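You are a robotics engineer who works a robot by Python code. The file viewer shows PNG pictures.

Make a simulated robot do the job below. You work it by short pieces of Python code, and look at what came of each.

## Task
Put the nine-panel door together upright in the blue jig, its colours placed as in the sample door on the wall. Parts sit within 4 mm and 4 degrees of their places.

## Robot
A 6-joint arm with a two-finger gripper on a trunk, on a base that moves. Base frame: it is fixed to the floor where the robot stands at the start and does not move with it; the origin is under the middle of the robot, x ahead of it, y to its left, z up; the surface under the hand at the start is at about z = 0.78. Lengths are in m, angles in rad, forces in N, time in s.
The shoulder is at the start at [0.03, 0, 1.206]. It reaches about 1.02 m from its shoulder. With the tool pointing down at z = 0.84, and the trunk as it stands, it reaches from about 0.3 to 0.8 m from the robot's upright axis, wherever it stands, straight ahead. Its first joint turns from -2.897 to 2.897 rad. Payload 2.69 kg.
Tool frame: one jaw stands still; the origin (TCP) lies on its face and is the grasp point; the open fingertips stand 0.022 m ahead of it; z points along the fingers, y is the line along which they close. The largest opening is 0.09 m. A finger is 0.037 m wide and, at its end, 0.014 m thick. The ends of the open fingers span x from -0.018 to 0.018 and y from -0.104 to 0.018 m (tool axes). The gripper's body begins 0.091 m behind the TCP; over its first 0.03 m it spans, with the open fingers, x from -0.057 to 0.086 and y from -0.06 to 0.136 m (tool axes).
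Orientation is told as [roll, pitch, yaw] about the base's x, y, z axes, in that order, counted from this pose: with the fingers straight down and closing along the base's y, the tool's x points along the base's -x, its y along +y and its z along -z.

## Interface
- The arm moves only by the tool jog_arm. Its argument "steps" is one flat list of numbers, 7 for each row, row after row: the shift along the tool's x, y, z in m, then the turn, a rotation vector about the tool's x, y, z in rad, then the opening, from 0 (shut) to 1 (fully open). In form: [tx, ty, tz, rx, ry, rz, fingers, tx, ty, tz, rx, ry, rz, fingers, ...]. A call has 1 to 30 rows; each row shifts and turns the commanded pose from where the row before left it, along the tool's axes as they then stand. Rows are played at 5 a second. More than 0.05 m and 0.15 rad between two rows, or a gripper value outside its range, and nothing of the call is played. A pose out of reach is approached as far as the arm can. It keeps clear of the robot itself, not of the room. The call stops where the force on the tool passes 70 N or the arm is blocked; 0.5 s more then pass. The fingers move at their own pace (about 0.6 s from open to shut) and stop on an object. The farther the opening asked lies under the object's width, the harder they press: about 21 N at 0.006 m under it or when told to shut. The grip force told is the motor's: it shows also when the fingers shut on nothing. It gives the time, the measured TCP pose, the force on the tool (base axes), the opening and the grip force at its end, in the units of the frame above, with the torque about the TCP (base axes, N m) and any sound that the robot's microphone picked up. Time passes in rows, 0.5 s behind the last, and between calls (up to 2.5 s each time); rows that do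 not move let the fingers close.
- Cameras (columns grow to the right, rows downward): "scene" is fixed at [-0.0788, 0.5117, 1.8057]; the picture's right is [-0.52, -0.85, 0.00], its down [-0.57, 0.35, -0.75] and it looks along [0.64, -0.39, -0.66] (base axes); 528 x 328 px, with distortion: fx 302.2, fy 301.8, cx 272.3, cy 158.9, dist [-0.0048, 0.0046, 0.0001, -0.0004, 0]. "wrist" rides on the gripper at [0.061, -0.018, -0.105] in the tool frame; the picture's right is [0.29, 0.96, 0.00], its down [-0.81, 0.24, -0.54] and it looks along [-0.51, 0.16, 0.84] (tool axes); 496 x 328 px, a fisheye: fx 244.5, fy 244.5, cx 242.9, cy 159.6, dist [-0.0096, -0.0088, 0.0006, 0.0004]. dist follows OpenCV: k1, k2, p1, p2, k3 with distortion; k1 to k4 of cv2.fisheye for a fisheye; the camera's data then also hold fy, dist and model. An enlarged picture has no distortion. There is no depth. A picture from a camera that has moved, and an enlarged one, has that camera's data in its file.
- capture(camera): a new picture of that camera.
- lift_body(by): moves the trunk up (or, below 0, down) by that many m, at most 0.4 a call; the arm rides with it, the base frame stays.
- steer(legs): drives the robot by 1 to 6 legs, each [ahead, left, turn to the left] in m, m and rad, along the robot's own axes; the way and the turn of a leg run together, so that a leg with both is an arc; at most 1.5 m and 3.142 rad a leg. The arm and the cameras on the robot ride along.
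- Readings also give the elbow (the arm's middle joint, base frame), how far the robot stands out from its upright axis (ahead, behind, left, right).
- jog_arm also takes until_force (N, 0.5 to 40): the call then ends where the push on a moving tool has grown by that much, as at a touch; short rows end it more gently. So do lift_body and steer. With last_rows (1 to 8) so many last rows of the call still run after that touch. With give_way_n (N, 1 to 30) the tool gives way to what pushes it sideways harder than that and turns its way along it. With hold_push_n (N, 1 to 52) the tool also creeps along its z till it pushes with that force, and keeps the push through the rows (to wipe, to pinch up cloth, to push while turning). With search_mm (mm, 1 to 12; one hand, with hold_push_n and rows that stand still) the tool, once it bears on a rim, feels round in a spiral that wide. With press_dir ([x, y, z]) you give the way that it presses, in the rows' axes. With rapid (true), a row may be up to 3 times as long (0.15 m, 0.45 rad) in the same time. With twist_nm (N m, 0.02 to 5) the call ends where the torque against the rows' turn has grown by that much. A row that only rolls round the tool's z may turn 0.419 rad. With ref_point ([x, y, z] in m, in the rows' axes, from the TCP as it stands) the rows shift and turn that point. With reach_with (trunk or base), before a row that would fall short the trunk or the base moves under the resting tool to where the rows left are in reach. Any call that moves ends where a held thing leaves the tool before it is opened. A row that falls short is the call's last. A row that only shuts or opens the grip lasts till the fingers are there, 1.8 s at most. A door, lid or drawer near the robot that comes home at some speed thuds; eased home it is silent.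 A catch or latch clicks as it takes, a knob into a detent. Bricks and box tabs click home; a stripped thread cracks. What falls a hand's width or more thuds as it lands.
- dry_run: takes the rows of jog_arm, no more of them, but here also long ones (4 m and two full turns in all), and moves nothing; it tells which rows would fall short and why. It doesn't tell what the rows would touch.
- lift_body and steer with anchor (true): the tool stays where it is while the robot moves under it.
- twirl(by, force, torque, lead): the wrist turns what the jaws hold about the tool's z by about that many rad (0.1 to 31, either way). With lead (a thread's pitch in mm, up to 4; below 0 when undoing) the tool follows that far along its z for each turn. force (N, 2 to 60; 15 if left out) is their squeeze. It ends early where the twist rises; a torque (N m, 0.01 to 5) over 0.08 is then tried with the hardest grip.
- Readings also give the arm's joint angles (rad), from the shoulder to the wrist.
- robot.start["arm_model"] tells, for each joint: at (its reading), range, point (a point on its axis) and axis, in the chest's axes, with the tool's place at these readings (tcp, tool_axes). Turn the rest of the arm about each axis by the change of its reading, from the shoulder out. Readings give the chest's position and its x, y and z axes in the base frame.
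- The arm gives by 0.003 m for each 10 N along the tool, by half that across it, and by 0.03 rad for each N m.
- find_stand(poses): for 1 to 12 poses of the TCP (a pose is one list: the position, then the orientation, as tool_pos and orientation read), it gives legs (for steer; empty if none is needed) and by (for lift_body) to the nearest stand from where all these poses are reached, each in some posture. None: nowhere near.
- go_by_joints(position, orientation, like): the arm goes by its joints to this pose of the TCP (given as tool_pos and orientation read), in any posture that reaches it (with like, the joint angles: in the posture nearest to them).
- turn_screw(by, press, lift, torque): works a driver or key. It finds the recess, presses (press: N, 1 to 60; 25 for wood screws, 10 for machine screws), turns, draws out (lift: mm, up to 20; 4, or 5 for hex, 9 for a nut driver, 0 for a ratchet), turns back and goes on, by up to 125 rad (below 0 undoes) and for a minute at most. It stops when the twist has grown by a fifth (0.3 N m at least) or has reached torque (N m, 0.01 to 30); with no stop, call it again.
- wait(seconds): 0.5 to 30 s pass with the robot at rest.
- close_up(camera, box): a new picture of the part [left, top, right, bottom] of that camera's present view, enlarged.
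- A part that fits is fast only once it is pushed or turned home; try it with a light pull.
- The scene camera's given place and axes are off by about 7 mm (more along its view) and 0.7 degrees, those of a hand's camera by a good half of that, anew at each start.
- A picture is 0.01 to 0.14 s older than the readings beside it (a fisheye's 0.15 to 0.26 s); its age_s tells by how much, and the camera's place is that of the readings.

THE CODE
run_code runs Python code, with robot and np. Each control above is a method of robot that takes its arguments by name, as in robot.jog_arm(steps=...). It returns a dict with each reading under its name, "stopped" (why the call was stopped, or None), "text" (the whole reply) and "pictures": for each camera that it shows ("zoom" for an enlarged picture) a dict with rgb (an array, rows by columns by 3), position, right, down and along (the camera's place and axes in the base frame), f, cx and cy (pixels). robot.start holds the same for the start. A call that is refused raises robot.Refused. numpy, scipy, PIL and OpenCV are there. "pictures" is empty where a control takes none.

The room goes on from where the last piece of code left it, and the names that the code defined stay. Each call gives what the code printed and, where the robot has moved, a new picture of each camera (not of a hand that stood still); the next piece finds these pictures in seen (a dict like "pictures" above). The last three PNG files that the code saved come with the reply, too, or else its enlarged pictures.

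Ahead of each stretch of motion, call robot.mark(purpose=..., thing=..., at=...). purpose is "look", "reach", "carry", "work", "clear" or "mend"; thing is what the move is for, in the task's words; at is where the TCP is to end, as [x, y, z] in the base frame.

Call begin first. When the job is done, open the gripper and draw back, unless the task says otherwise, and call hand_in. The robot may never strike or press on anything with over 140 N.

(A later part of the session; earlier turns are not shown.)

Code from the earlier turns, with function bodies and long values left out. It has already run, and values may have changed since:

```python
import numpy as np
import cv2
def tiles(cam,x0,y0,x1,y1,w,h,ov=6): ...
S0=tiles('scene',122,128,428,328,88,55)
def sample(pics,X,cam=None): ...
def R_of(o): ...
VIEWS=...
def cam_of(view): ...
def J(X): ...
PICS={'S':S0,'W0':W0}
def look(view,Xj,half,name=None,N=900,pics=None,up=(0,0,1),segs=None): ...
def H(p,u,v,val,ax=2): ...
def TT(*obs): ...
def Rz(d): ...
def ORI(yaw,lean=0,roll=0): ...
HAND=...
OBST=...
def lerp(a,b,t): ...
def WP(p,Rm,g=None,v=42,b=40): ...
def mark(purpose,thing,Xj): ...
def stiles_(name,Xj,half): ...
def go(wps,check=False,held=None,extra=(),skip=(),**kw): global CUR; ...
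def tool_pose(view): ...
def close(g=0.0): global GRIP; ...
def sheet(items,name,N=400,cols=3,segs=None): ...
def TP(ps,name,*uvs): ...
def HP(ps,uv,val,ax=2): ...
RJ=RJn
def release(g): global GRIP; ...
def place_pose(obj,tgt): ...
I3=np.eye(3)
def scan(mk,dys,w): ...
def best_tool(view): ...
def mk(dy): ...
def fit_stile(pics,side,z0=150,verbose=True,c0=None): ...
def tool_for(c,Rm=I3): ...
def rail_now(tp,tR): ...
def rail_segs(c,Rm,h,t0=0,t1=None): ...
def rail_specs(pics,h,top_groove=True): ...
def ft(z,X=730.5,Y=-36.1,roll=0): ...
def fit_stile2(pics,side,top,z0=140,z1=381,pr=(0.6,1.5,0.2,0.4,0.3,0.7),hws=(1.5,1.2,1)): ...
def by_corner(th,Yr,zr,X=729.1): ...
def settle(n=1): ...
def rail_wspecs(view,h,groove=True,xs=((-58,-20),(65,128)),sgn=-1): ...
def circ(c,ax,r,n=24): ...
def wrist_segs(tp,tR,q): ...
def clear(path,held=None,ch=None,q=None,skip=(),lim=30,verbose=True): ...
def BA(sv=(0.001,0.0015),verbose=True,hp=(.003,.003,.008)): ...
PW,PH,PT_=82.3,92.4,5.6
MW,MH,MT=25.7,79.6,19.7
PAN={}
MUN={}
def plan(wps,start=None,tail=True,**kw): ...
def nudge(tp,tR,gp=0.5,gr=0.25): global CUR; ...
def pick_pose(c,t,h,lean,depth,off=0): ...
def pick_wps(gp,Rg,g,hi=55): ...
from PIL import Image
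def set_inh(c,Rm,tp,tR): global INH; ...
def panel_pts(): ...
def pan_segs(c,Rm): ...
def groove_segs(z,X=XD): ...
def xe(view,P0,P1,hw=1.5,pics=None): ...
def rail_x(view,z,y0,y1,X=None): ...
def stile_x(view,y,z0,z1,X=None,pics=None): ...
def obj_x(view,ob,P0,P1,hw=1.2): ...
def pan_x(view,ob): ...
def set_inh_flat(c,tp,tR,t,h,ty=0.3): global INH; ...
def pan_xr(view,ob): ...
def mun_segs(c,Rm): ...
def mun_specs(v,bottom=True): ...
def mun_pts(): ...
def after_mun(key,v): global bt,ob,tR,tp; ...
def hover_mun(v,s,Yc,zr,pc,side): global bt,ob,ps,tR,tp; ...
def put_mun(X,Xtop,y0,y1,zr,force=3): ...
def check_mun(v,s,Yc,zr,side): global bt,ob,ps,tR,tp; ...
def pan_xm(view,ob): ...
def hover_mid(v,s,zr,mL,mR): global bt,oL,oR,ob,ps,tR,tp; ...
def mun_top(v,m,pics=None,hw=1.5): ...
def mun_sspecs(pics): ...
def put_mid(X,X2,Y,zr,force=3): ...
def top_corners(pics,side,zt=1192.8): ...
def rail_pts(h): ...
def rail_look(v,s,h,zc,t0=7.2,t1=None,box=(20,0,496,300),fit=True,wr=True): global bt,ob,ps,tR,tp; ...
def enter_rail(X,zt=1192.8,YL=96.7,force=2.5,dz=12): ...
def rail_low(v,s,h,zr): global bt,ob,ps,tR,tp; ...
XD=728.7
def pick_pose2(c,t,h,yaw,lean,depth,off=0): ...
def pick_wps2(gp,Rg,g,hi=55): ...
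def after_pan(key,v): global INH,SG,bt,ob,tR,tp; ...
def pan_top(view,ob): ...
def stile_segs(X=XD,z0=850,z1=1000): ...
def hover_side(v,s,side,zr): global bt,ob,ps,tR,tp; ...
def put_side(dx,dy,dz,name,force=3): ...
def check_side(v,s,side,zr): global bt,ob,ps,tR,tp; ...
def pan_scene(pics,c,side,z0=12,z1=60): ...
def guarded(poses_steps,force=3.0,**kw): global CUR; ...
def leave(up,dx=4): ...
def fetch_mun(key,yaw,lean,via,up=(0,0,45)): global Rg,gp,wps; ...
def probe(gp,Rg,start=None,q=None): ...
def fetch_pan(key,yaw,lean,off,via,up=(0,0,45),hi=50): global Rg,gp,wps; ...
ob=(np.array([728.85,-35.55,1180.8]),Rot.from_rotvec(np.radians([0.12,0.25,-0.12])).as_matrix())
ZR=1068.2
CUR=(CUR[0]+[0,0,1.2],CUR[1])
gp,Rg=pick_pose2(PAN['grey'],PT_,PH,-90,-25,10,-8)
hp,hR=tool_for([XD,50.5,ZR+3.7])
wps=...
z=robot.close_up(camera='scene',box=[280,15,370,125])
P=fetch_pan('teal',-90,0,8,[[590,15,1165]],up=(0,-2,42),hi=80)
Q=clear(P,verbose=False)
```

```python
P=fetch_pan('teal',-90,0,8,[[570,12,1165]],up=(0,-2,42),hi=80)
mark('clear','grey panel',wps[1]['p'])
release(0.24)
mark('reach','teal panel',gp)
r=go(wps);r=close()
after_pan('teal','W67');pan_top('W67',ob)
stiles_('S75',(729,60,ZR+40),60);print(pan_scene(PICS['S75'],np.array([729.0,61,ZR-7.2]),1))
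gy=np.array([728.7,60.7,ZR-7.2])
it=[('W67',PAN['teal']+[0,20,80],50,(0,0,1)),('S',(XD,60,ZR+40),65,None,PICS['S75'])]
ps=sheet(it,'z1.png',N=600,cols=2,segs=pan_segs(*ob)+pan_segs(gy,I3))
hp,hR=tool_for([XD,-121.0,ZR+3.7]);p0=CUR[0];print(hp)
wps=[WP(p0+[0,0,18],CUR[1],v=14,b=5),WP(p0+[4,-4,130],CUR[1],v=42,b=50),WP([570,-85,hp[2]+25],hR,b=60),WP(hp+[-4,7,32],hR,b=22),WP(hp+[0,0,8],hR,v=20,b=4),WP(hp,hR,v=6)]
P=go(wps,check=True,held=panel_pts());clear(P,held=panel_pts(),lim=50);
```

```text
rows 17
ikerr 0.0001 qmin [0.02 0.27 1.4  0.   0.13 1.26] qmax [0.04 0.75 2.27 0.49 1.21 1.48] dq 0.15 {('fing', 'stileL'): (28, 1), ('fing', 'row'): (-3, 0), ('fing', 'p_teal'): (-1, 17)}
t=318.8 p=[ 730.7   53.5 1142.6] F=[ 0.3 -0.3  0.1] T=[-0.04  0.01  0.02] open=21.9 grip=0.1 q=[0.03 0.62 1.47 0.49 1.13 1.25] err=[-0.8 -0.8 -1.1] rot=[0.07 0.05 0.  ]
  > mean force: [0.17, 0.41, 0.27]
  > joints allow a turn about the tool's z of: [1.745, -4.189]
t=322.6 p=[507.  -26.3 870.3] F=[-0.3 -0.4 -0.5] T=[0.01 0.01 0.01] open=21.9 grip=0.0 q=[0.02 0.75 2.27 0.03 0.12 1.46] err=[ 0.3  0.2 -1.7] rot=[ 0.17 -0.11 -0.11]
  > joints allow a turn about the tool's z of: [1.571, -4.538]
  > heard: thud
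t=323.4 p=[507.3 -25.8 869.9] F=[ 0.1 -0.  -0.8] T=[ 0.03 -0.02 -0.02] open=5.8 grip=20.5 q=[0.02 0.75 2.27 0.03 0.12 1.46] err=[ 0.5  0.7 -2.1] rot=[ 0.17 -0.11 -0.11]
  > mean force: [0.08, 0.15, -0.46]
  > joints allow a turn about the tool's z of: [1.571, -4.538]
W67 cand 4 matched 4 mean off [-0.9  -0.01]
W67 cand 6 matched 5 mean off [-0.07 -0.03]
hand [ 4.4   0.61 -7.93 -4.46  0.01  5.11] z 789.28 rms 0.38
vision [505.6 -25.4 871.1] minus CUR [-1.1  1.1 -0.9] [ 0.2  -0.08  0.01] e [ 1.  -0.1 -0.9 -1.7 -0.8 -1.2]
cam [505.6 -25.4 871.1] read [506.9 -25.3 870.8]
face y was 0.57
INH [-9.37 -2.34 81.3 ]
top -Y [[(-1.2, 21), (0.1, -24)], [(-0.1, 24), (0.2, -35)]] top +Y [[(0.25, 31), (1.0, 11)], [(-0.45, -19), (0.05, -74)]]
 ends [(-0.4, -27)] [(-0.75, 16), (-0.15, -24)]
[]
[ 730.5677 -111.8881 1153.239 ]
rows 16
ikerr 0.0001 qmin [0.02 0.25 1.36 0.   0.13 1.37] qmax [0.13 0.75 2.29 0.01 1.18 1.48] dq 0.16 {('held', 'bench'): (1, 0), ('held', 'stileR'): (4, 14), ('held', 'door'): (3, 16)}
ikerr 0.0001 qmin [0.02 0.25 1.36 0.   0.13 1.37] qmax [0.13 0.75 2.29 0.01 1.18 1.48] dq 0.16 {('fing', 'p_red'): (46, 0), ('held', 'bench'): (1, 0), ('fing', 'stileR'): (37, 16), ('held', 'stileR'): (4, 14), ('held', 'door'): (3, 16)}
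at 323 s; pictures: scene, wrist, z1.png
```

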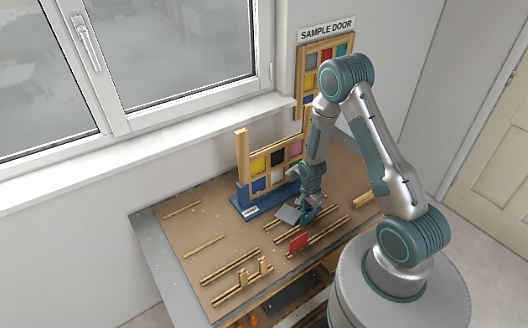

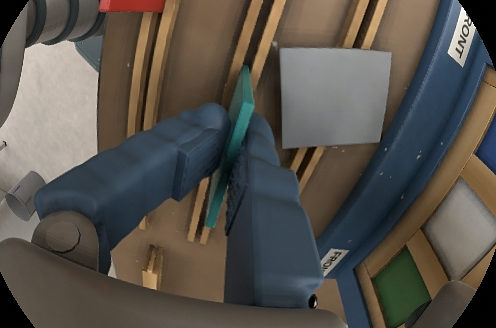

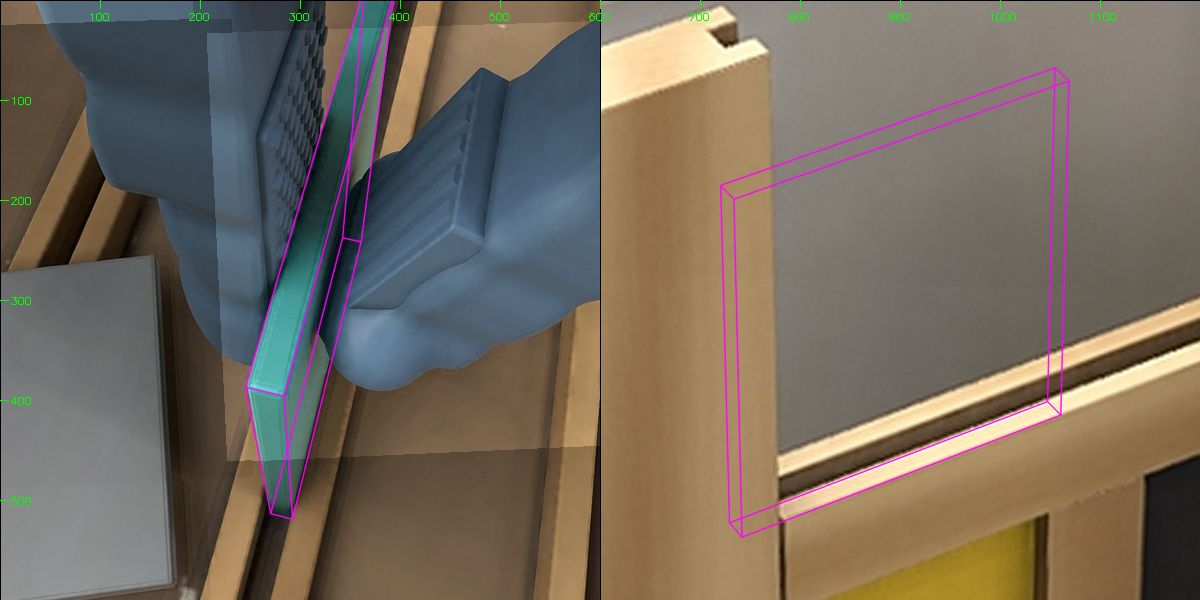

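```python
PICS['S76']=tiles('scene',215,90,345,245,66,46)
it=[('W67',(590,20,800),85,(1,0,0)),('S',(590,20,800),85,None,PICS['S76'])]
ps=sheet(it,'z1.png',N=750,cols=2)
sheet([('S',(XD,-35,990),200,None,PICS['S76'])],'z2.png',N=900,cols=1)
# fingertips were missing from the clearance model
tip=np.array([[x,y,z] for x in (-18.5,0,18.5) for y in (1,8,15) for z in (0,11,22.4)],float)
Pq=[(np.array(p_,float),ORI(-90,l_)) for p_,l_ in (((736,54,1152),-25),((734,52,1178),-24.5),((716,47,1180),-23),((698,42,1181),-22))]
for p_,R_ in Pq: print(p_,(p_+tip@R_.T)[:,2].min().round(1),'panel top',ZR-7.2+PH)
```

```text
[ 736.   54. 1152.] 1123.9 panel top 1153.4
[ 734.   52. 1178.] 1149.9 panel top 1153.4
[ 716.   47. 1180.] 1152.2 panel top 1153.4
[ 698.   42. 1181.] 1153.3 panel top 1153.4
at 323 s; pictures: z1.png, z2.png
```

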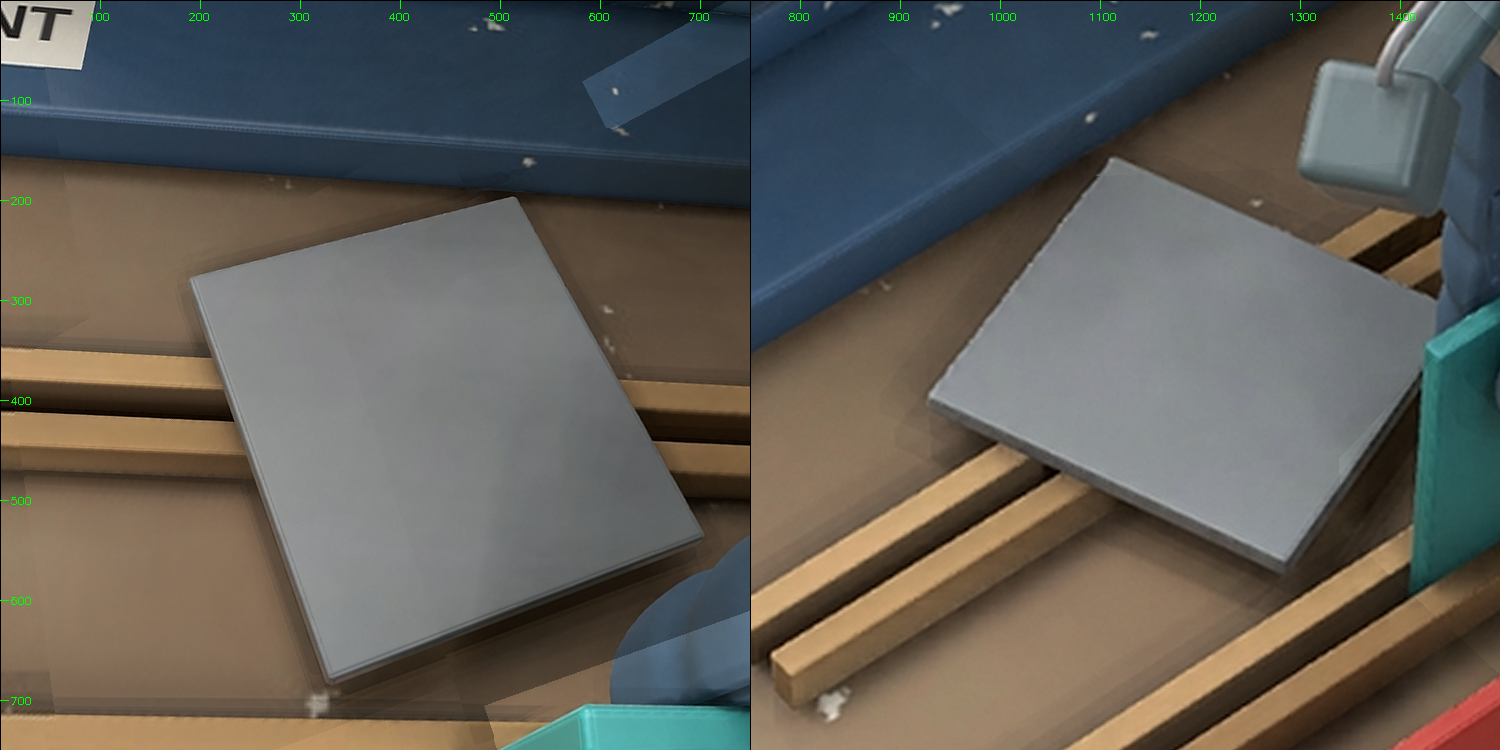

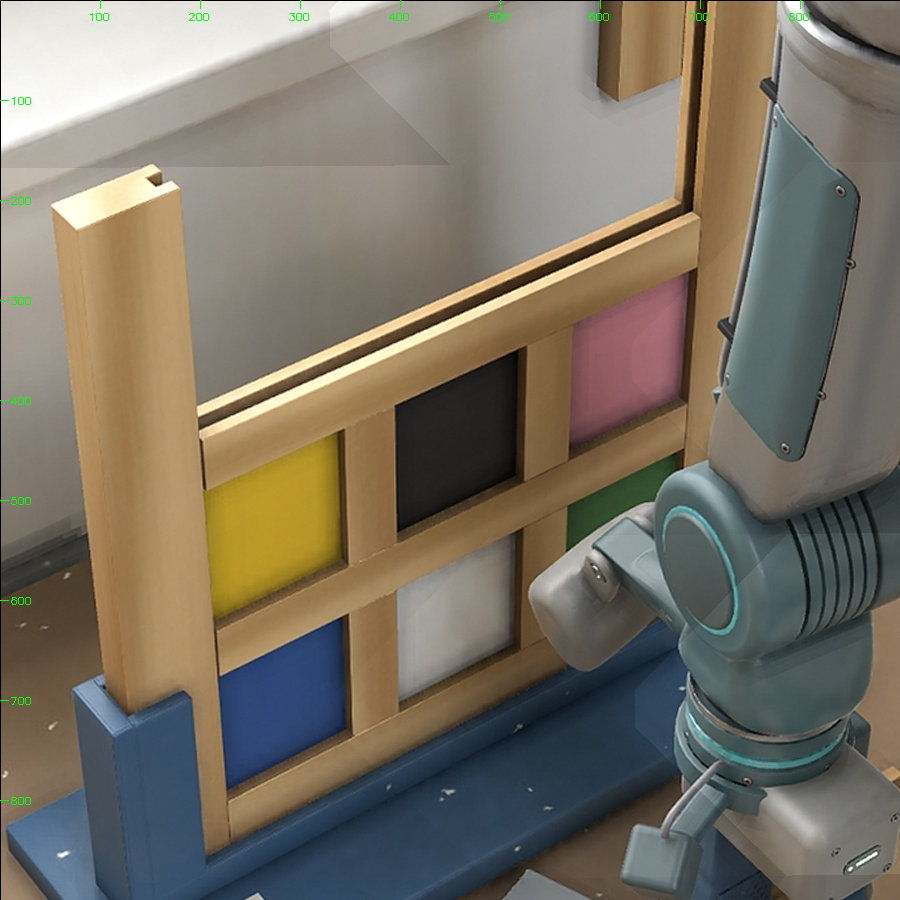

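```python
it=[('W67',(590,20,800),85,(1,0,0)),('S',(590,20,800),85,None,PICS['S76'])]
ps=sheet(it,'z1.png',N=750,cols=2)
A_=TP(ps,'A',(191,278),(930,399));B_=TP(ps,'B',(515,197),(1112,158));D_=TP(ps,'D',(330,680),(1287,562))
for zz in (805,807.2): print([HP(ps,uv,zz) for uv in ((191,278),(515,197),(703,536),(330,680))])
print(np.linalg.norm(A_-B_),np.linalg.norm(A_-D_))
print('slat',TP(ps,'slat end',(776,659),(776,659)) if False else '')
tips=np.array([[x,y,z] for x in (-18.5,-9,0,9,18.5) for y in (1,8,15) for z in (0,11,22.4)],float)
HAND['tip']=tips
print(HAND['fing'].shape)
```

```text
Traceback (most recent call last):
  File "code187", line 3, in <module>
    A_=TP(ps,'A',(191,278),(930,399));B_=TP(ps,'B',(515,197),(1112,158));D_=TP(ps,'D',(330,680),(1287,562))
  File "code41", line 3, in TP
    X,e=TT(*[pk(ps,*uv) for uv in uvs]);print(name,X,e);return X
             ~~^^^^^^^^
  File "code40", line 15, in pk
    def pk(ps,u,v,N=400,cols=3): return (ps[int(v//N)*cols+int(u//N)],u,v)
                                         ~~^^^^^^^^^^^^^^^^^^^^^^^^^^
IndexError: list index out of range
at 323 s; pictures: z1.png
```

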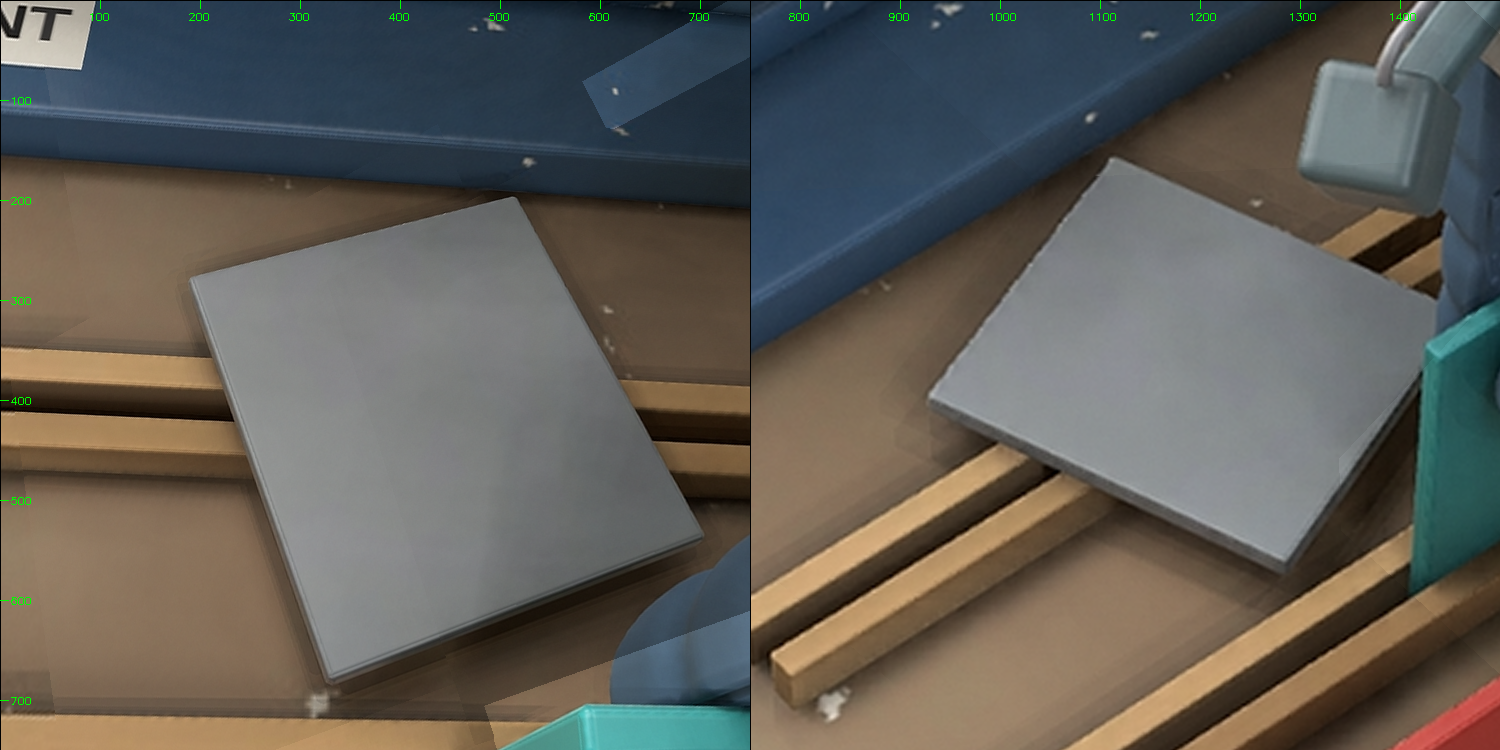

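```python
def T2(uv0,uv1): return TT((ps[0],*uv0),(ps[1],*uv1))
for n_,u0,u1 in (('A',(191,278),(930,399)),('B',(515,197),(1112,158)),('D',(330,680),(1287,562))): print(n_,T2(u0,u1))
for zz in (803,805,807.2): print(zz,[H(ps[0],*uv,zz) for uv in ((191,278),(515,197),(703,536),(330,680))])
print('slat top edges (wrist)',[[H(ps[0],100,v_,zz)[0] for v_ in (351,381,413,445)] for zz in (799.6,801.6)])
print('slat bottom',H(ps[0],100,474,789.6))
print('scene slat corner top',[H(ps[1],789,670,zz) for zz in (799.6,801.6)],'bottom',H(ps[1],789,707,789.6))
tips=np.array([[x,y,z] for x in (-18.5,-9,0,9,18.5) for y in (1,8,15) for z in (0,11,22.4)],float)
HAND['tip']=tips
Image.fromarray(seen['scene']['rgb'][:10,:10]).save('z1.png')
```

```text
A (array([607.4,  62.2, 807.7]), [0.5, 0.5])
B (array([637.9, -14.1, 807.2]), [0.2, 0.2])
D (array([521.4,  29. , 808.7]), [0.2, 0.2])
803 [array([611.1,  62.8, 803. ]), array([641.7, -15.6, 803. ]), array([553.5, -49.8, 803. ]), array([522.5,  28.8, 803. ])]
805 [array([609.8,  62.6, 805. ]), array([640., -15., 805.]), array([552.8, -48.8, 805. ]), array([522.2,  28.9, 805. ])]
807.2 [array([608.3,  62.3, 807.2]), array([638.2, -14.3, 807.2]), array([552.1, -47.7, 807.2]), array([521.8,  29. , 807.2])]
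slat top edges (wrist) [[np.float64(592.6), np.float64(585.1), np.float64(577.4), np.float64(569.9)], [np.float64(591.4), np.float64(584.0), np.float64(576.4), np.float64(569.1)]]
slat bottom [567.4  79.3 789.6]
scene slat corner top [array([570.9, 128.2, 799.6]), array([569.7, 128.9, 801.6])] bottom [569.  130.2 789.6]
at 323 s; pictures: z1.png
```

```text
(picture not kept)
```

```python
st=robot.start
print({k:v for k,v in st.items() if k in ('opening','tool_pos','orientation')})
print([(k,J(V['tcp']).round(0)) for k,V in VIEWS.items()][:12])
Image.fromarray(st['pictures']['wrist']['rgb']).resize((992,656),Image.LANCZOS).save('z1.png')
tp0=J(st['tool_pos']);tR0=RJ.T@R_of(st['orientation']);print(tp0,tR0.round(2))
p=look('S',tp0+tR0@[0,-20,-50],130,'z2.png',pics=S0)
```

```text
{'tool_pos': [0.5051, -0.165, 1.0725], 'orientation': [-0.001, 0.003, 0.0], 'opening': 0.0899}
[('W0', array([ 494., -196., 1072.])), ('W1', array([ 577., -188., 1071.])), ('W2', array([ 844., -107.,  884.])), ('W3', array([ 850., -133.,  816.])), ('W4', array([ 441., -333.,  825.])), ('W5', array([858.,  33., 869.])), ('W6', array([869.,  56., 816.])), ('W7', array([697., 246., 824.])), ('W8', array([769., 344., 860.])), ('W9', array([768., 345., 815.])), ('H1', array([ 649.,  300., 1069.])), ('W10', array([ 649.,  300., 1069.]))]
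[ 493.9483 -195.8727 1072.5   ] [[-1.    0.06 -0.  ]
 [ 0.06  1.   -0.  ]
 [ 0.   -0.   -1.  ]]
at 323 s; pictures: z1.png, z2.png
```

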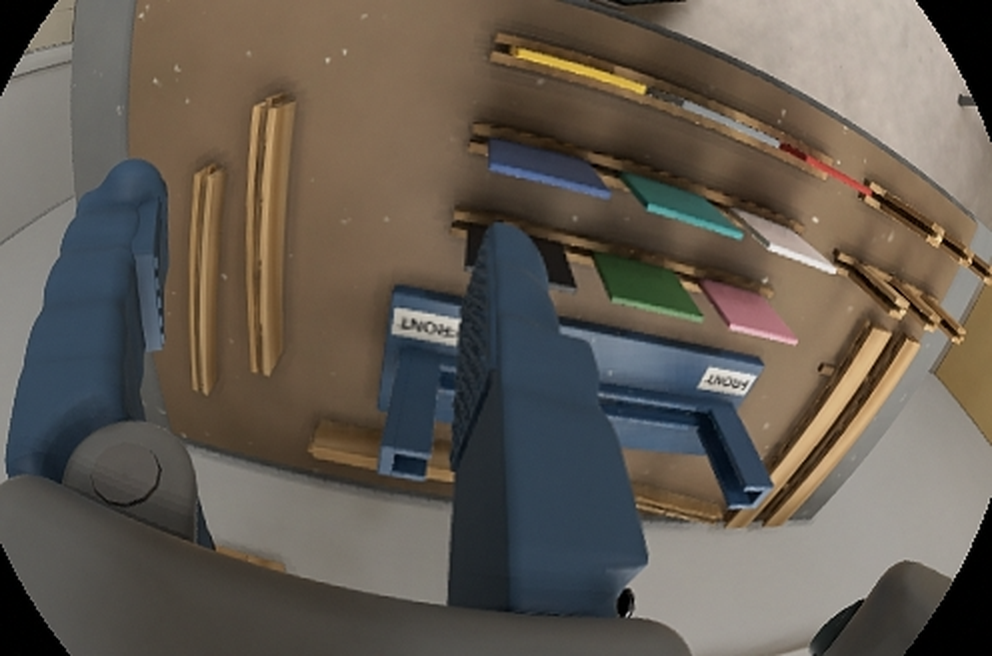

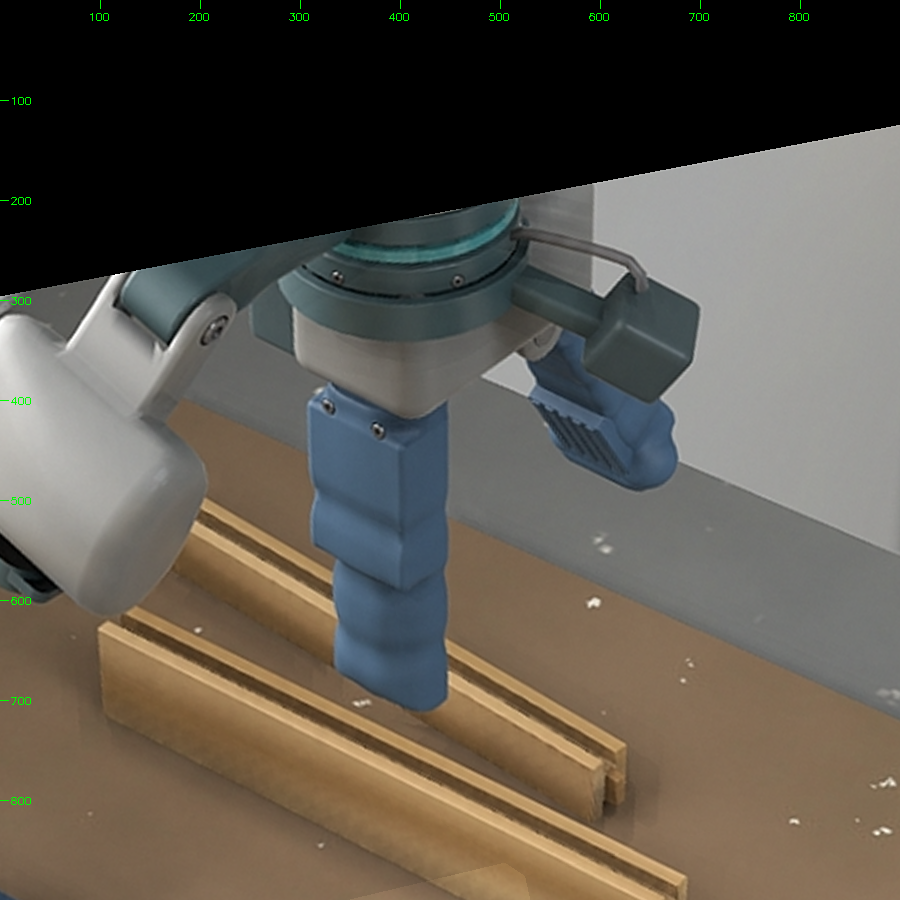

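```python
def side_view(view,x,pics=None,pose=None,y=(-130,30),z=(-110,40),res=0.2):
    tp_,tR_=pose or tool_pose(view)
    ys,zs=np.meshgrid(np.arange(y[0],y[1],res),np.arange(z[0],z[1],res))
    Xt=np.stack([np.full_like(ys,x),ys,zs],-1);Xj=tp_+Xt@tR_.T
    im=sample(pics or PICS[view],Xj@RJ.T/1000,cam_of(view)).copy()
    for v in range(int(np.ceil(y[0]/10))*10,y[1],10):
        u=int((v-y[0])/res);cv2.line(im,(u,0),(u,im.shape[0]),(255,255,0) if v%50==0 else (120,120,0),1);cv2.putText(im,str(v),(u+2,12),0,0.35,(0,255,0),1)
    for v in range(int(np.ceil(z[0]/10))*10,z[1],10):
        u=int((v-z[0])/res);cv2.line(im,(0,u),(im.shape[1],u),(255,255,0) if v%50==0 else (120,120,0),1);cv2.putText(im,str(v),(2,u-2),0,0.35,(0,255,0),1)
    return im
print(len(PICS['W0']),len(PICS['W1']))
ims=[side_view('W0',13),side_view('W66',13)]
Image.fromarray(np.hstack(ims)).save('z1.png')
Image.fromarray(np.hstack([side_view('S',13,pics=S0,pose=tool_pose('W0')),side_view('W1',13)])).save('z2.png')
```

```text
24 12
at 323 s; pictures: z1.png, z2.png
```

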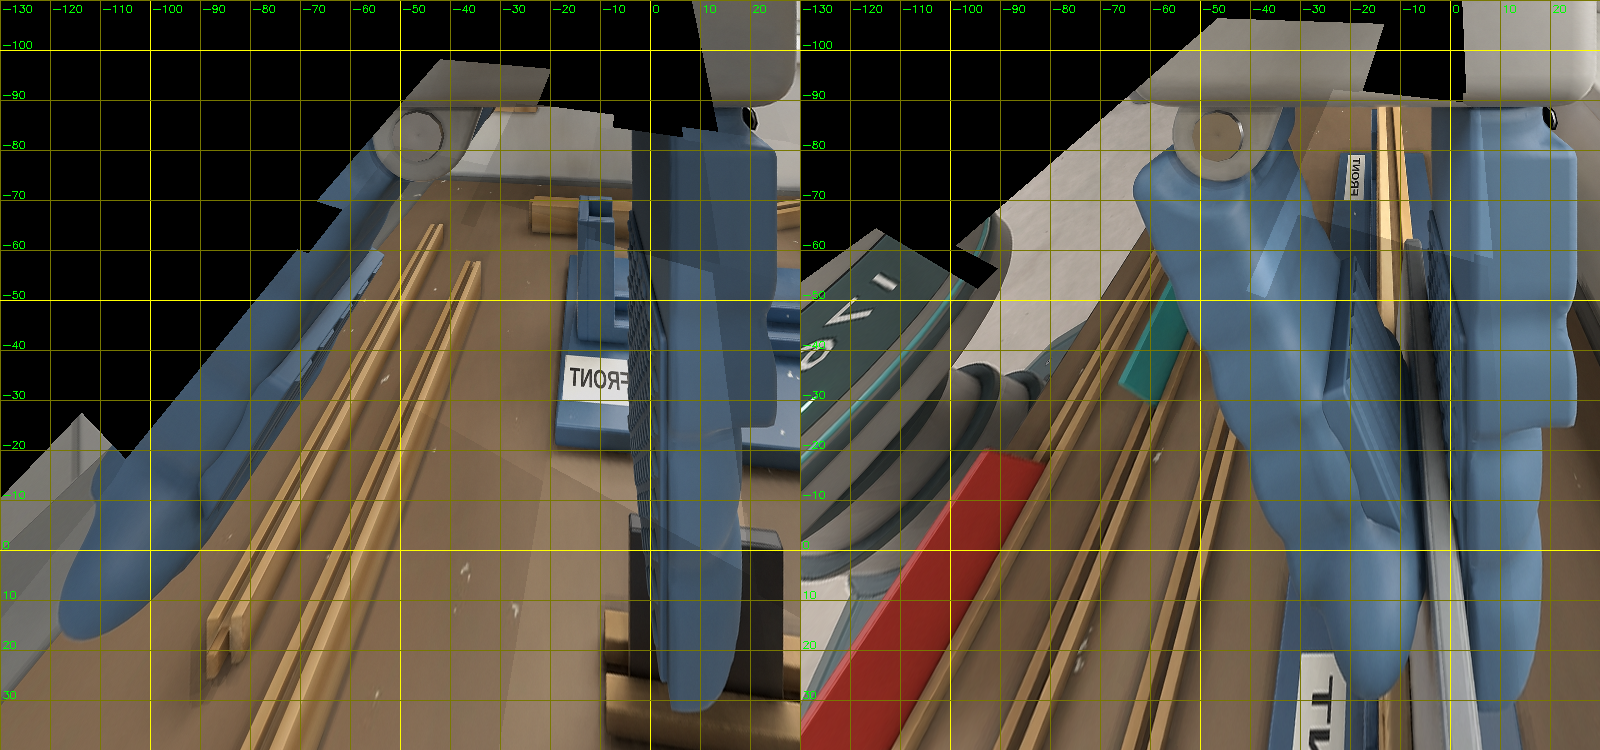

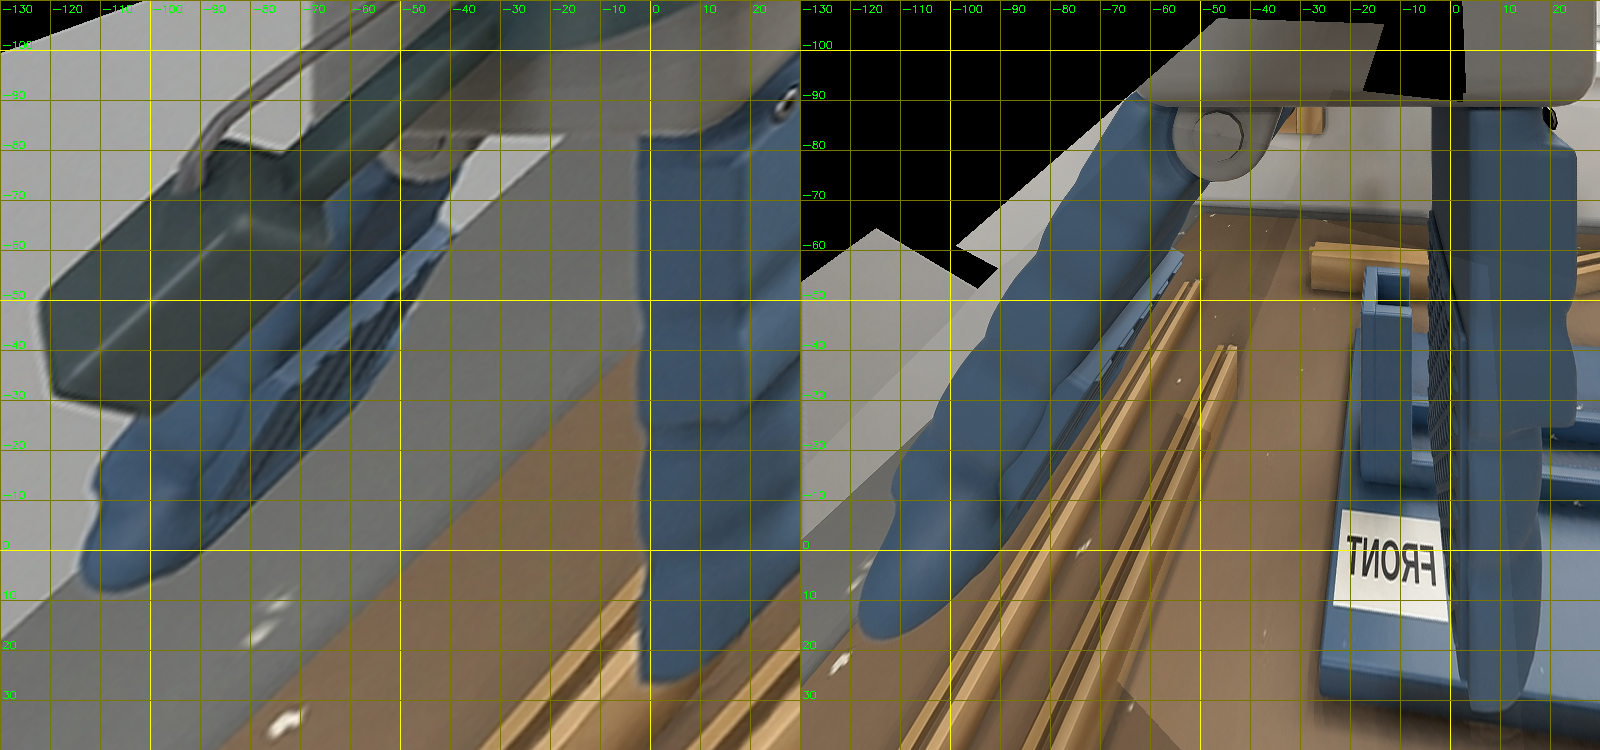

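```python
OBST.pop('row',None);OBST['grey']=((520,-49,800),(640,64,808))
P=go(wps,check=True,held=panel_pts())
mark('carry','teal panel',hp+[0,-10,-11])
r=go(wps)
hover_side('W68','S77',-1,ZR)
pan_xm('W68',(ob[0],ob[1]@Rz(180)))
```

```text
rows 16
ikerr 0.0001 qmin [0.02 0.25 1.36 0.   0.13 1.37] qmax [0.13 0.75 2.29 0.01 1.18 1.48] dq 0.16 {('held', 'bench'): (1, 0), ('held', 'grey'): (13, 1), ('held', 'stileR'): (4, 14), ('held', 'door'): (3, 16)}
t=327.0 p=[ 730.1 -113.6 1152.8] F=[ 0.2 -0.8 -0.9] T=[ 0.01 -0.    0.02] open=5.8 grip=20.2 q=[0.13 0.61 1.39 0.   1.13 1.38] err=[-0.5 -1.7 -0.4] rot=[-0.19 -0.14 -0.29]
  > joints allow a turn about the tool's z of: [1.571, -4.363]
W68 cand 23 matched 21 mean off [-0.64  0.42]
W68 cand 23 matched 21 mean off [-0.    0.01]
hand [ 4.41  0.62 -7.93 -4.45  0.01  5.1 ] z 789.28 rms 0.38
vision [ 729.2 -112.6 1153.4] minus CUR [-1.4 -0.7  0.2] [-0.1  -0.1  -0.21] e [ 0.7 -0.  -0.3 -0.6  0.2 -0.6]
cam [ 729.2 -112.6 1153.4] read [ 729.7 -113.2 1153.7]
panel [ 727.45 -121.81 1072.08] [-0.1  -0.1  -0.21]
top -Y [[(-0.6, 16), (0.15, -23)], [(-0.1, 25), (0.25, -80)]] top +Y [[(0.35, 38), (1.05, 16)], [(-0.6, 15), (0.05, -94)]]
 ends [(-0.9, -7), (-0.35, 49)] [(-0.7, 16), (-0.1, -26)]
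rail -77 -52 [(0.25, 38), (0.1, -64), (-0.05, 48), (-0.05, -81)]
rail -52 -22 [(0.25, 39), (0.15, -66), (-0.05, 58), (-0.05, -92)]
rail -22 8 [(-0.7, 48), (0.1, -61), (-0.05, 58), (-0.05, -70)]
stile -166.5 1166.2 1188.2 [(0.1, -29), (0.3, -68), (0.6, 28), (0.9, -61)]
stile -166.5 1188.2 1213.2 [(-1.6, -21), (0.25, -16), (-0.35, 6), (0.45, -79)]
near edge low (0.2, -22) high (0.05, -95) top near (0.05, -78) top far (0.25, -84) (0.15, -23)
 ends [(-1.5, 9), (-0.7, 16), (-0.1, -26)] [(-0.9, -7), (-0.35, 49)]
at 327 s; pictures: scene, wrist, z1.png, z2.png
```

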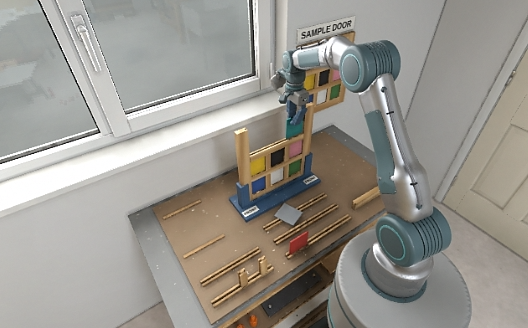

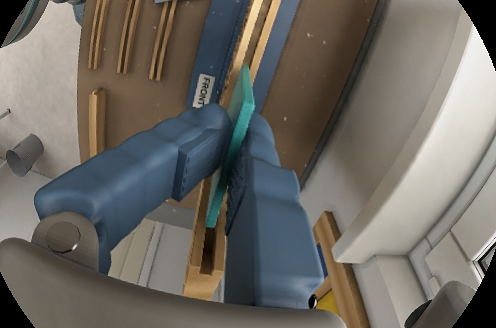

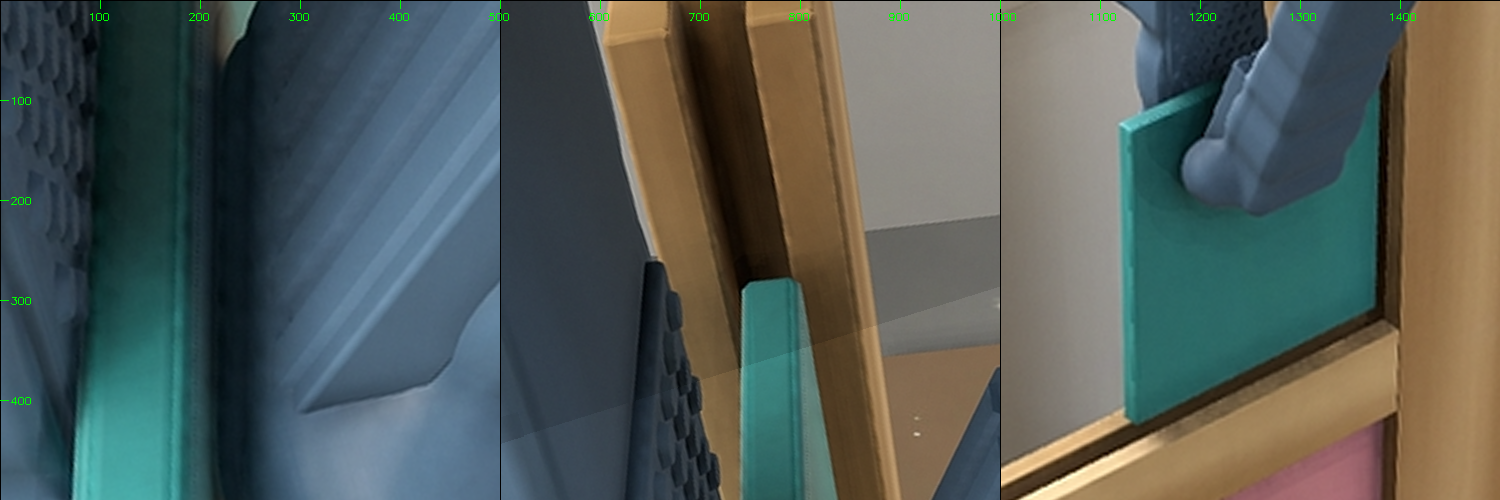

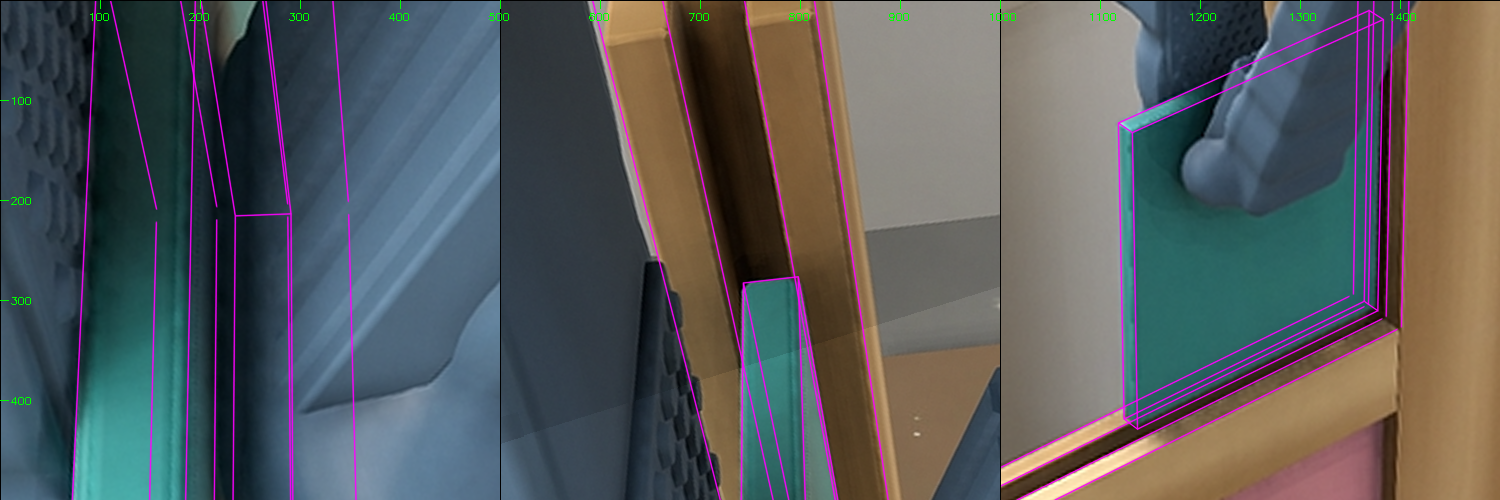

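```python
ob=(ob[0]+[0.15,-0.25,0],ob[1]);y0=ob[0][1]
T=[place_pose(ob,(np.array(c),I3)) for c in ([728.8,y0,ZR+2],[728.8,y0,ZR-3],[728.8,y0,ZR-5.6],[728.85,-131.4,ZR-5.8],[728.85,-131.4,ZR-8])]
mark('carry','teal panel',T[-1][0])
r=guarded([(*T[0],1.5),(*T[1],1.8),(*T[2],3),(*T[3],2),(*T[4],1.1)],force=3.5)
check_side('W69','S78',-1,ZR)
```

```text
t=330.0 p=[ 732.  -122.3 1141.6] F=[ 0.2 -0.5  1.3] T=[0.07 0.05 0.02] open=5.8 grip=20.1 q=[0.14 0.63 1.39 0.   1.11 1.35] err=[ 0.1 -1.   0.2] rot=[-0.11 -0.07  0.02]
  > joints allow a turn about the tool's z of: [1.571, -4.363]
W69 cand 20 matched 18 mean off [1.89 1.26]
W69 cand 21 matched 19 mean off [ 0. -0.]
hand [ 4.37  0.61 -7.92 -4.46  0.02  5.07] z 789.26 rms 0.38
vision [ 730.4 -121.7 1142.5] minus CUR [-1.6 -0.4  1.1] [-0.16 -0.1   0.1 ] e [-1.4 -0.8 -0.5 -0.7  0.8 -0.8]
cam [ 730.4 -121.7 1142.5] read [ 731.6 -121.9 1142.5]
panel [ 729.16 -130.99 1061.13] [-0.04  0.01  0.27]
at 330 s; pictures: scene, wrist, z1.png
```

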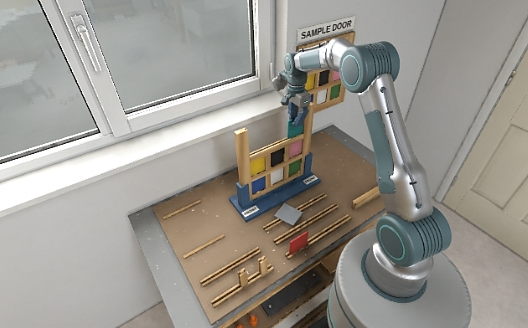

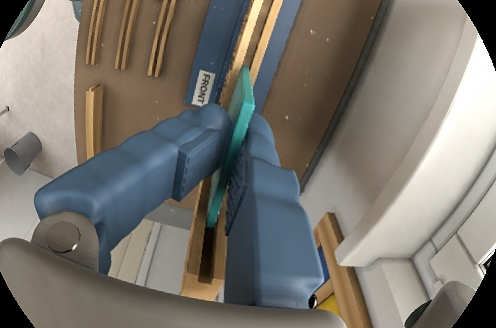

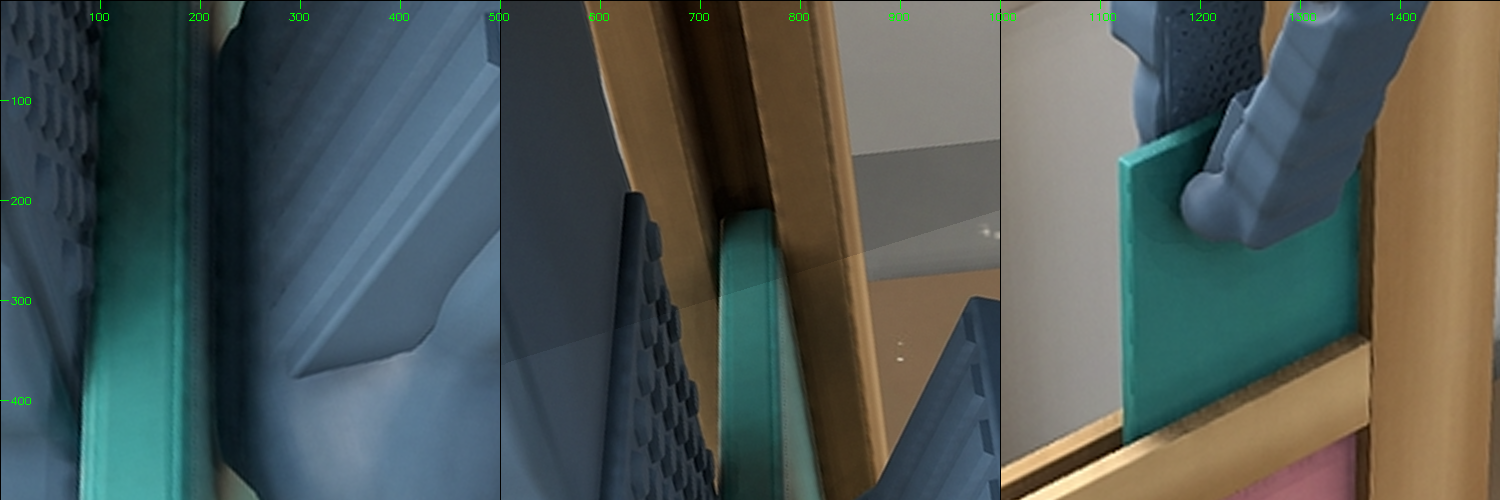

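```python
OBST['row2']=((726,-173,ZR-7),(733,-89.5,ZR+85.5))
def leave(up,dx=4):
    p0=CUR[0];n=CUR[1][:,1].copy();n[2]=0
    return [WP(p0+n*dx+[0,0,2.5],CUR[1],v=8,b=2),WP(p0+n*(dx+1)+up,CUR[1],v=30,b=14)]
def cross(P,top):
    """lowest fingertip height over the part's top once the hand has left its column"""
    x0=P[1][0][0];worst=1e9
    both=np.r_[tips,tips*[1,-1,1]-[0,22,0]]
    for a_,b_ in zip(P[1:],P[2:]):
        for t_ in np.linspace(0,1,10):
            p_,R_,_=lerp(a_,b_,t_)
            if 3<abs(p_[0]-x0)<70: worst=min(worst,(p_+both@R_.T)[:,2].min()-top)
    print('tips over the top by',round(worst,1));return worst
P=fetch_mun((1,1),-90,6,[[560,-60,1195],[450,230,1010]],up=(0,2,64))
cross(P,ZR+85.5);Q=clear(P,verbose=False)
for x,q in zip(P,Q): print(x[0].round(0),round(x[2],2),q.round(2))
```

```text
rows 23
ikerr 0.0000 qmin [-0.86  0.17  1.3  -0.2   0.37  1.35] qmax [0.15 0.81 2.24 0.01 1.25 2.56] dq 0.18 {('fing', 'stileR'): (27, 0), ('fing', 'row2'): (-2, 0), ('tip', 'stileR'): (27, 1), ('tip', 'row2'): (0, 0), ('tip', 'm11'): (1, 23), ('fing', 'm11'): (-1, 23)}
tips over the top by 15.5
[ 732. -121. 1141.] 0.0 [0.15 0.64 1.38 0.01 1.12 1.35]
[ 736. -121. 1150.] 0.0 [0.14 0.65 1.35 0.01 1.14 1.36]
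[ 736. -120. 1176.] 0.0 [0.14 0.63 1.31 0.01 1.2  1.36]
[ 729. -117. 1204.] 0.02 [0.14 0.59 1.3  0.   1.25 1.36]
[ 690. -104. 1203.] 0.11 [ 0.12  0.48  1.48 -0.01  1.18  1.38]
[ 651.  -90. 1200.] 0.2 [ 0.11  0.38  1.64 -0.02  1.11  1.41]
[ 611.  -77. 1198.] 0.28 [ 0.09  0.29  1.78 -0.04  1.06  1.43]
[ 577.  -56. 1189.] 0.35 [ 0.05  0.22  1.91 -0.05  1.    1.48]
[ 551.  -28. 1174.] 0.39 [-0.01  0.17  2.02 -0.07  0.94  1.56]
[ 535.    5. 1153.] 0.4 [-0.09  0.17  2.09 -0.08  0.88  1.65]
[ 523.   39. 1132.] 0.4 [-0.18  0.18  2.15 -0.09  0.82  1.75]
[ 510.   72. 1111.] 0.4 [-0.27  0.2   2.19 -0.11  0.77  1.85]
[ 497.  105. 1089.] 0.4 [-0.36  0.23  2.22 -0.12  0.71  1.96]
[ 485.  139. 1068.] 0.4 [-0.45  0.27  2.24 -0.13  0.66  2.07]
[ 472.  172. 1047.] 0.4 [-0.55  0.33  2.24 -0.14  0.62  2.17]
[ 460.  205. 1025.] 0.4 [-0.63  0.39  2.23 -0.15  0.58  2.27]
[ 452.  236. 1001.] 0.4 [-0.71  0.46  2.21 -0.16  0.55  2.35]
[448. 265. 976.] 0.4 [-0.77  0.53  2.16 -0.16  0.52  2.42]
[446. 292. 950.] 0.4 [-0.81  0.62  2.11 -0.16  0.49  2.47]
[444. 312. 923.] 0.4 [-0.85  0.69  2.06 -0.17  0.46  2.51]
[443. 315. 898.] 0.4 [-0.85  0.75  2.05 -0.18  0.42  2.53]
[442. 315. 879.] 0.4 [-0.86  0.79  2.04 -0.2   0.38  2.55]
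[440. 315. 874.] 0.4 [-0.86  0.81  2.04 -0.2   0.37  2.56]
[439. 315. 873.] 0.4 [-0.86  0.81  2.04 -0.2   0.37  2.56]
at 330 s; pictures: none, as the robot has not moved
```

```python
P=fetch_mun((1,1),-90,6,[[560,-60,1200],[450,230,1010]],up=(0,2,68));cross(P,ZR+85.5)
mark('clear','teal panel',wps[1]['p'])
release(0.24)
mark('reach','muntin',gp)
r=go(wps);r=close()
def mun_specs(v,bottom=True):
    a,b=MT/2,MW/2;g=3.65;s=1 if tool_pose(v)[1][0,1]<0 else -1
    S=[((a,-b+1,MH),(a,b-1,MH)),((-a,-b+1,MH),(-a,b-1,MH)),((-a,-b,2),(-a,-b,MH-2)),((a,-b,2),(a,-b,MH-2)),((g,-b,2),(g,-b,MH-2)),
       ((-a+1,-b,MH),(-g-.7,-b,MH)),((a-1,-b,MH),(g+.7,-b,MH)),((-a+1,b,MH),(-g-.7,b,MH)),((a-1,b,MH),(g+.7,b,MH))]
    if bottom: S+=[((-a+1,-b,0),(-g-.7,-b,0)),((a-1,-b,0),(g+.7,-b,0))]
    return [(v,None,np.array(p_)*[s,s,1],np.array(q_)*[s,s,1]) for p_,q_ in S]
after_mun((1,1),'W70')
stiles_('S79',(729,-125,ZR+40),60)
te=np.array([728.9,-131.0,ZR-7.2])
it=[('W70',MUN[(1,1)]+[0,0,60],30),('S',(XD,-125,ZR+40),65,None,PICS['S79'])]
ps=sheet(it,'z1.png',N=600,cols=2,segs=mun_segs(*ob)+pan_segs(te,I3))
hp,hR=tool_for([XD,-72.3,ZR+9.5]);p0=CUR[0]
wps=[WP(p0+[0,0,14],CUR[1],v=14,b=5),WP(p0+[0,-3,130],CUR[1],v=42,b=30),WP([510,60,1140],hR,b=70),WP([590,-58,hp[2]+36],hR,b=50),WP(hp+[-2,4,34],hR,b=25),WP(hp+[0,0,8],hR,v=22,b=4),WP(hp,hR,v=6)]
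P=go(wps,check=True,held=mun_pts());print(hp)
```

```text
rows 23
ikerr 0.0000 qmin [-0.86  0.16  1.28 -0.2   0.37  1.35] qmax [0.15 0.81 2.24 0.01 1.26 2.56] dq 0.18 {('fing', 'stileR'): (27, 0), ('fing', 'row2'): (-2, 0), ('tip', 'stileR'): (27, 1), ('tip', 'row2'): (0, 0), ('tip', 'm11'): (1, 23), ('fing', 'm11'): (-1, 23)}
tips over the top by 29.2
t=330.6 p=[ 732.2 -122.4 1141.1] F=[ 0.4 -0.2 -0.1] T=[ 0.01  0.01 -0.04] open=21.9 grip=0.1 q=[0.15 0.63 1.39 0.   1.11 1.35] err=[ 0.3 -1.1 -0.3] rot=[-0.05 -0.07  0.02]
  > mean force: [0.08, -0.07, 0.91]
  > joints allow a turn about the tool's z of: [1.571, -4.363]
t=336.2 p=[439.1 313.2 871.8] F=[ 0.5 -0.3 -0.7] T=[-0.01  0.01  0.02] open=36.1 grip=0.1 q=[-0.86  0.8   2.06 -0.22  0.36  2.57] err=[-0.3 -2.  -1.4] rot=[-0.07 -0.23  0.14]
  > joints allow a turn about the tool's z of: [0.349, -5.585]
t=336.9 p=[439.6 314.5 871.2] F=[-0.1 -0.4  0.2] T=[0.   0.01 0.02] open=18.8 grip=20.8 q=[-0.86  0.8   2.05 -0.22  0.36  2.57] err=[ 0.2 -0.7 -2. ] rot=[-0.13 -0.23  0.14]
  > mean force: [0.16, 0.04, -0.22]
  > joints allow a turn about the tool's z of: [0.349, -5.585]
W70 cand 19 matched 18 mean off [-0.75  0.67]
W70 cand 20 matched 19 mean off [-0.01 -0.01]
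hand [ 4.38  0.61 -7.87 -4.46  0.01  5.1 ] z 789.21 rms 0.38
vision [438.6 314.9 872.4] minus CUR [-0.7 -0.3 -0.8] [-0.12 -0.1   0.13] e [ 0.7 -1.3 -1.  -0.1 -1.8  0.8]
cam [438.6 314.9 872.4] read [439.1 315.  872. ]
shift [-0.31  0.57 -0.23] +- [0.2  0.18 0.27] rot [ 0.69  0.4  -0.07] +- [0.17 0.17 0.5 ]
 res {0: (1, 0.16), 1: (1, -0.14), 2: (4, -0.12), 3: (4, -0.09), 4: (4, 0.16), 5: (1, 0.08), 6: (1, -0.09), 7: (1, -0.32), 8: (1, 0.26), 9: (1, -0.06), 10: (1, -0.0)}
INH [ 8.44 -9.49 70.51]
normal in tool [-0.0025  1.      0.009 ] face y [  0.81 -18.78   6.28]
rows 22
ikerr 0.0000 qmin [-0.86  0.17  1.37 -0.2   0.37  1.54] qmax [ 0.02  0.81  2.21 -0.13  1.15  2.56] dq 0.16 {('held', 'bench'): (7, 0), ('tip', 'row2'): (5, 19), ('held', 'row2'): (7, 20), ('fing', 'row2'): (4, 21), ('held', 'door'): (3, 22)}
[ 737.5779  -72.293  1148.7897]
at 337 s; pictures: scene, wrist, z1.png
```

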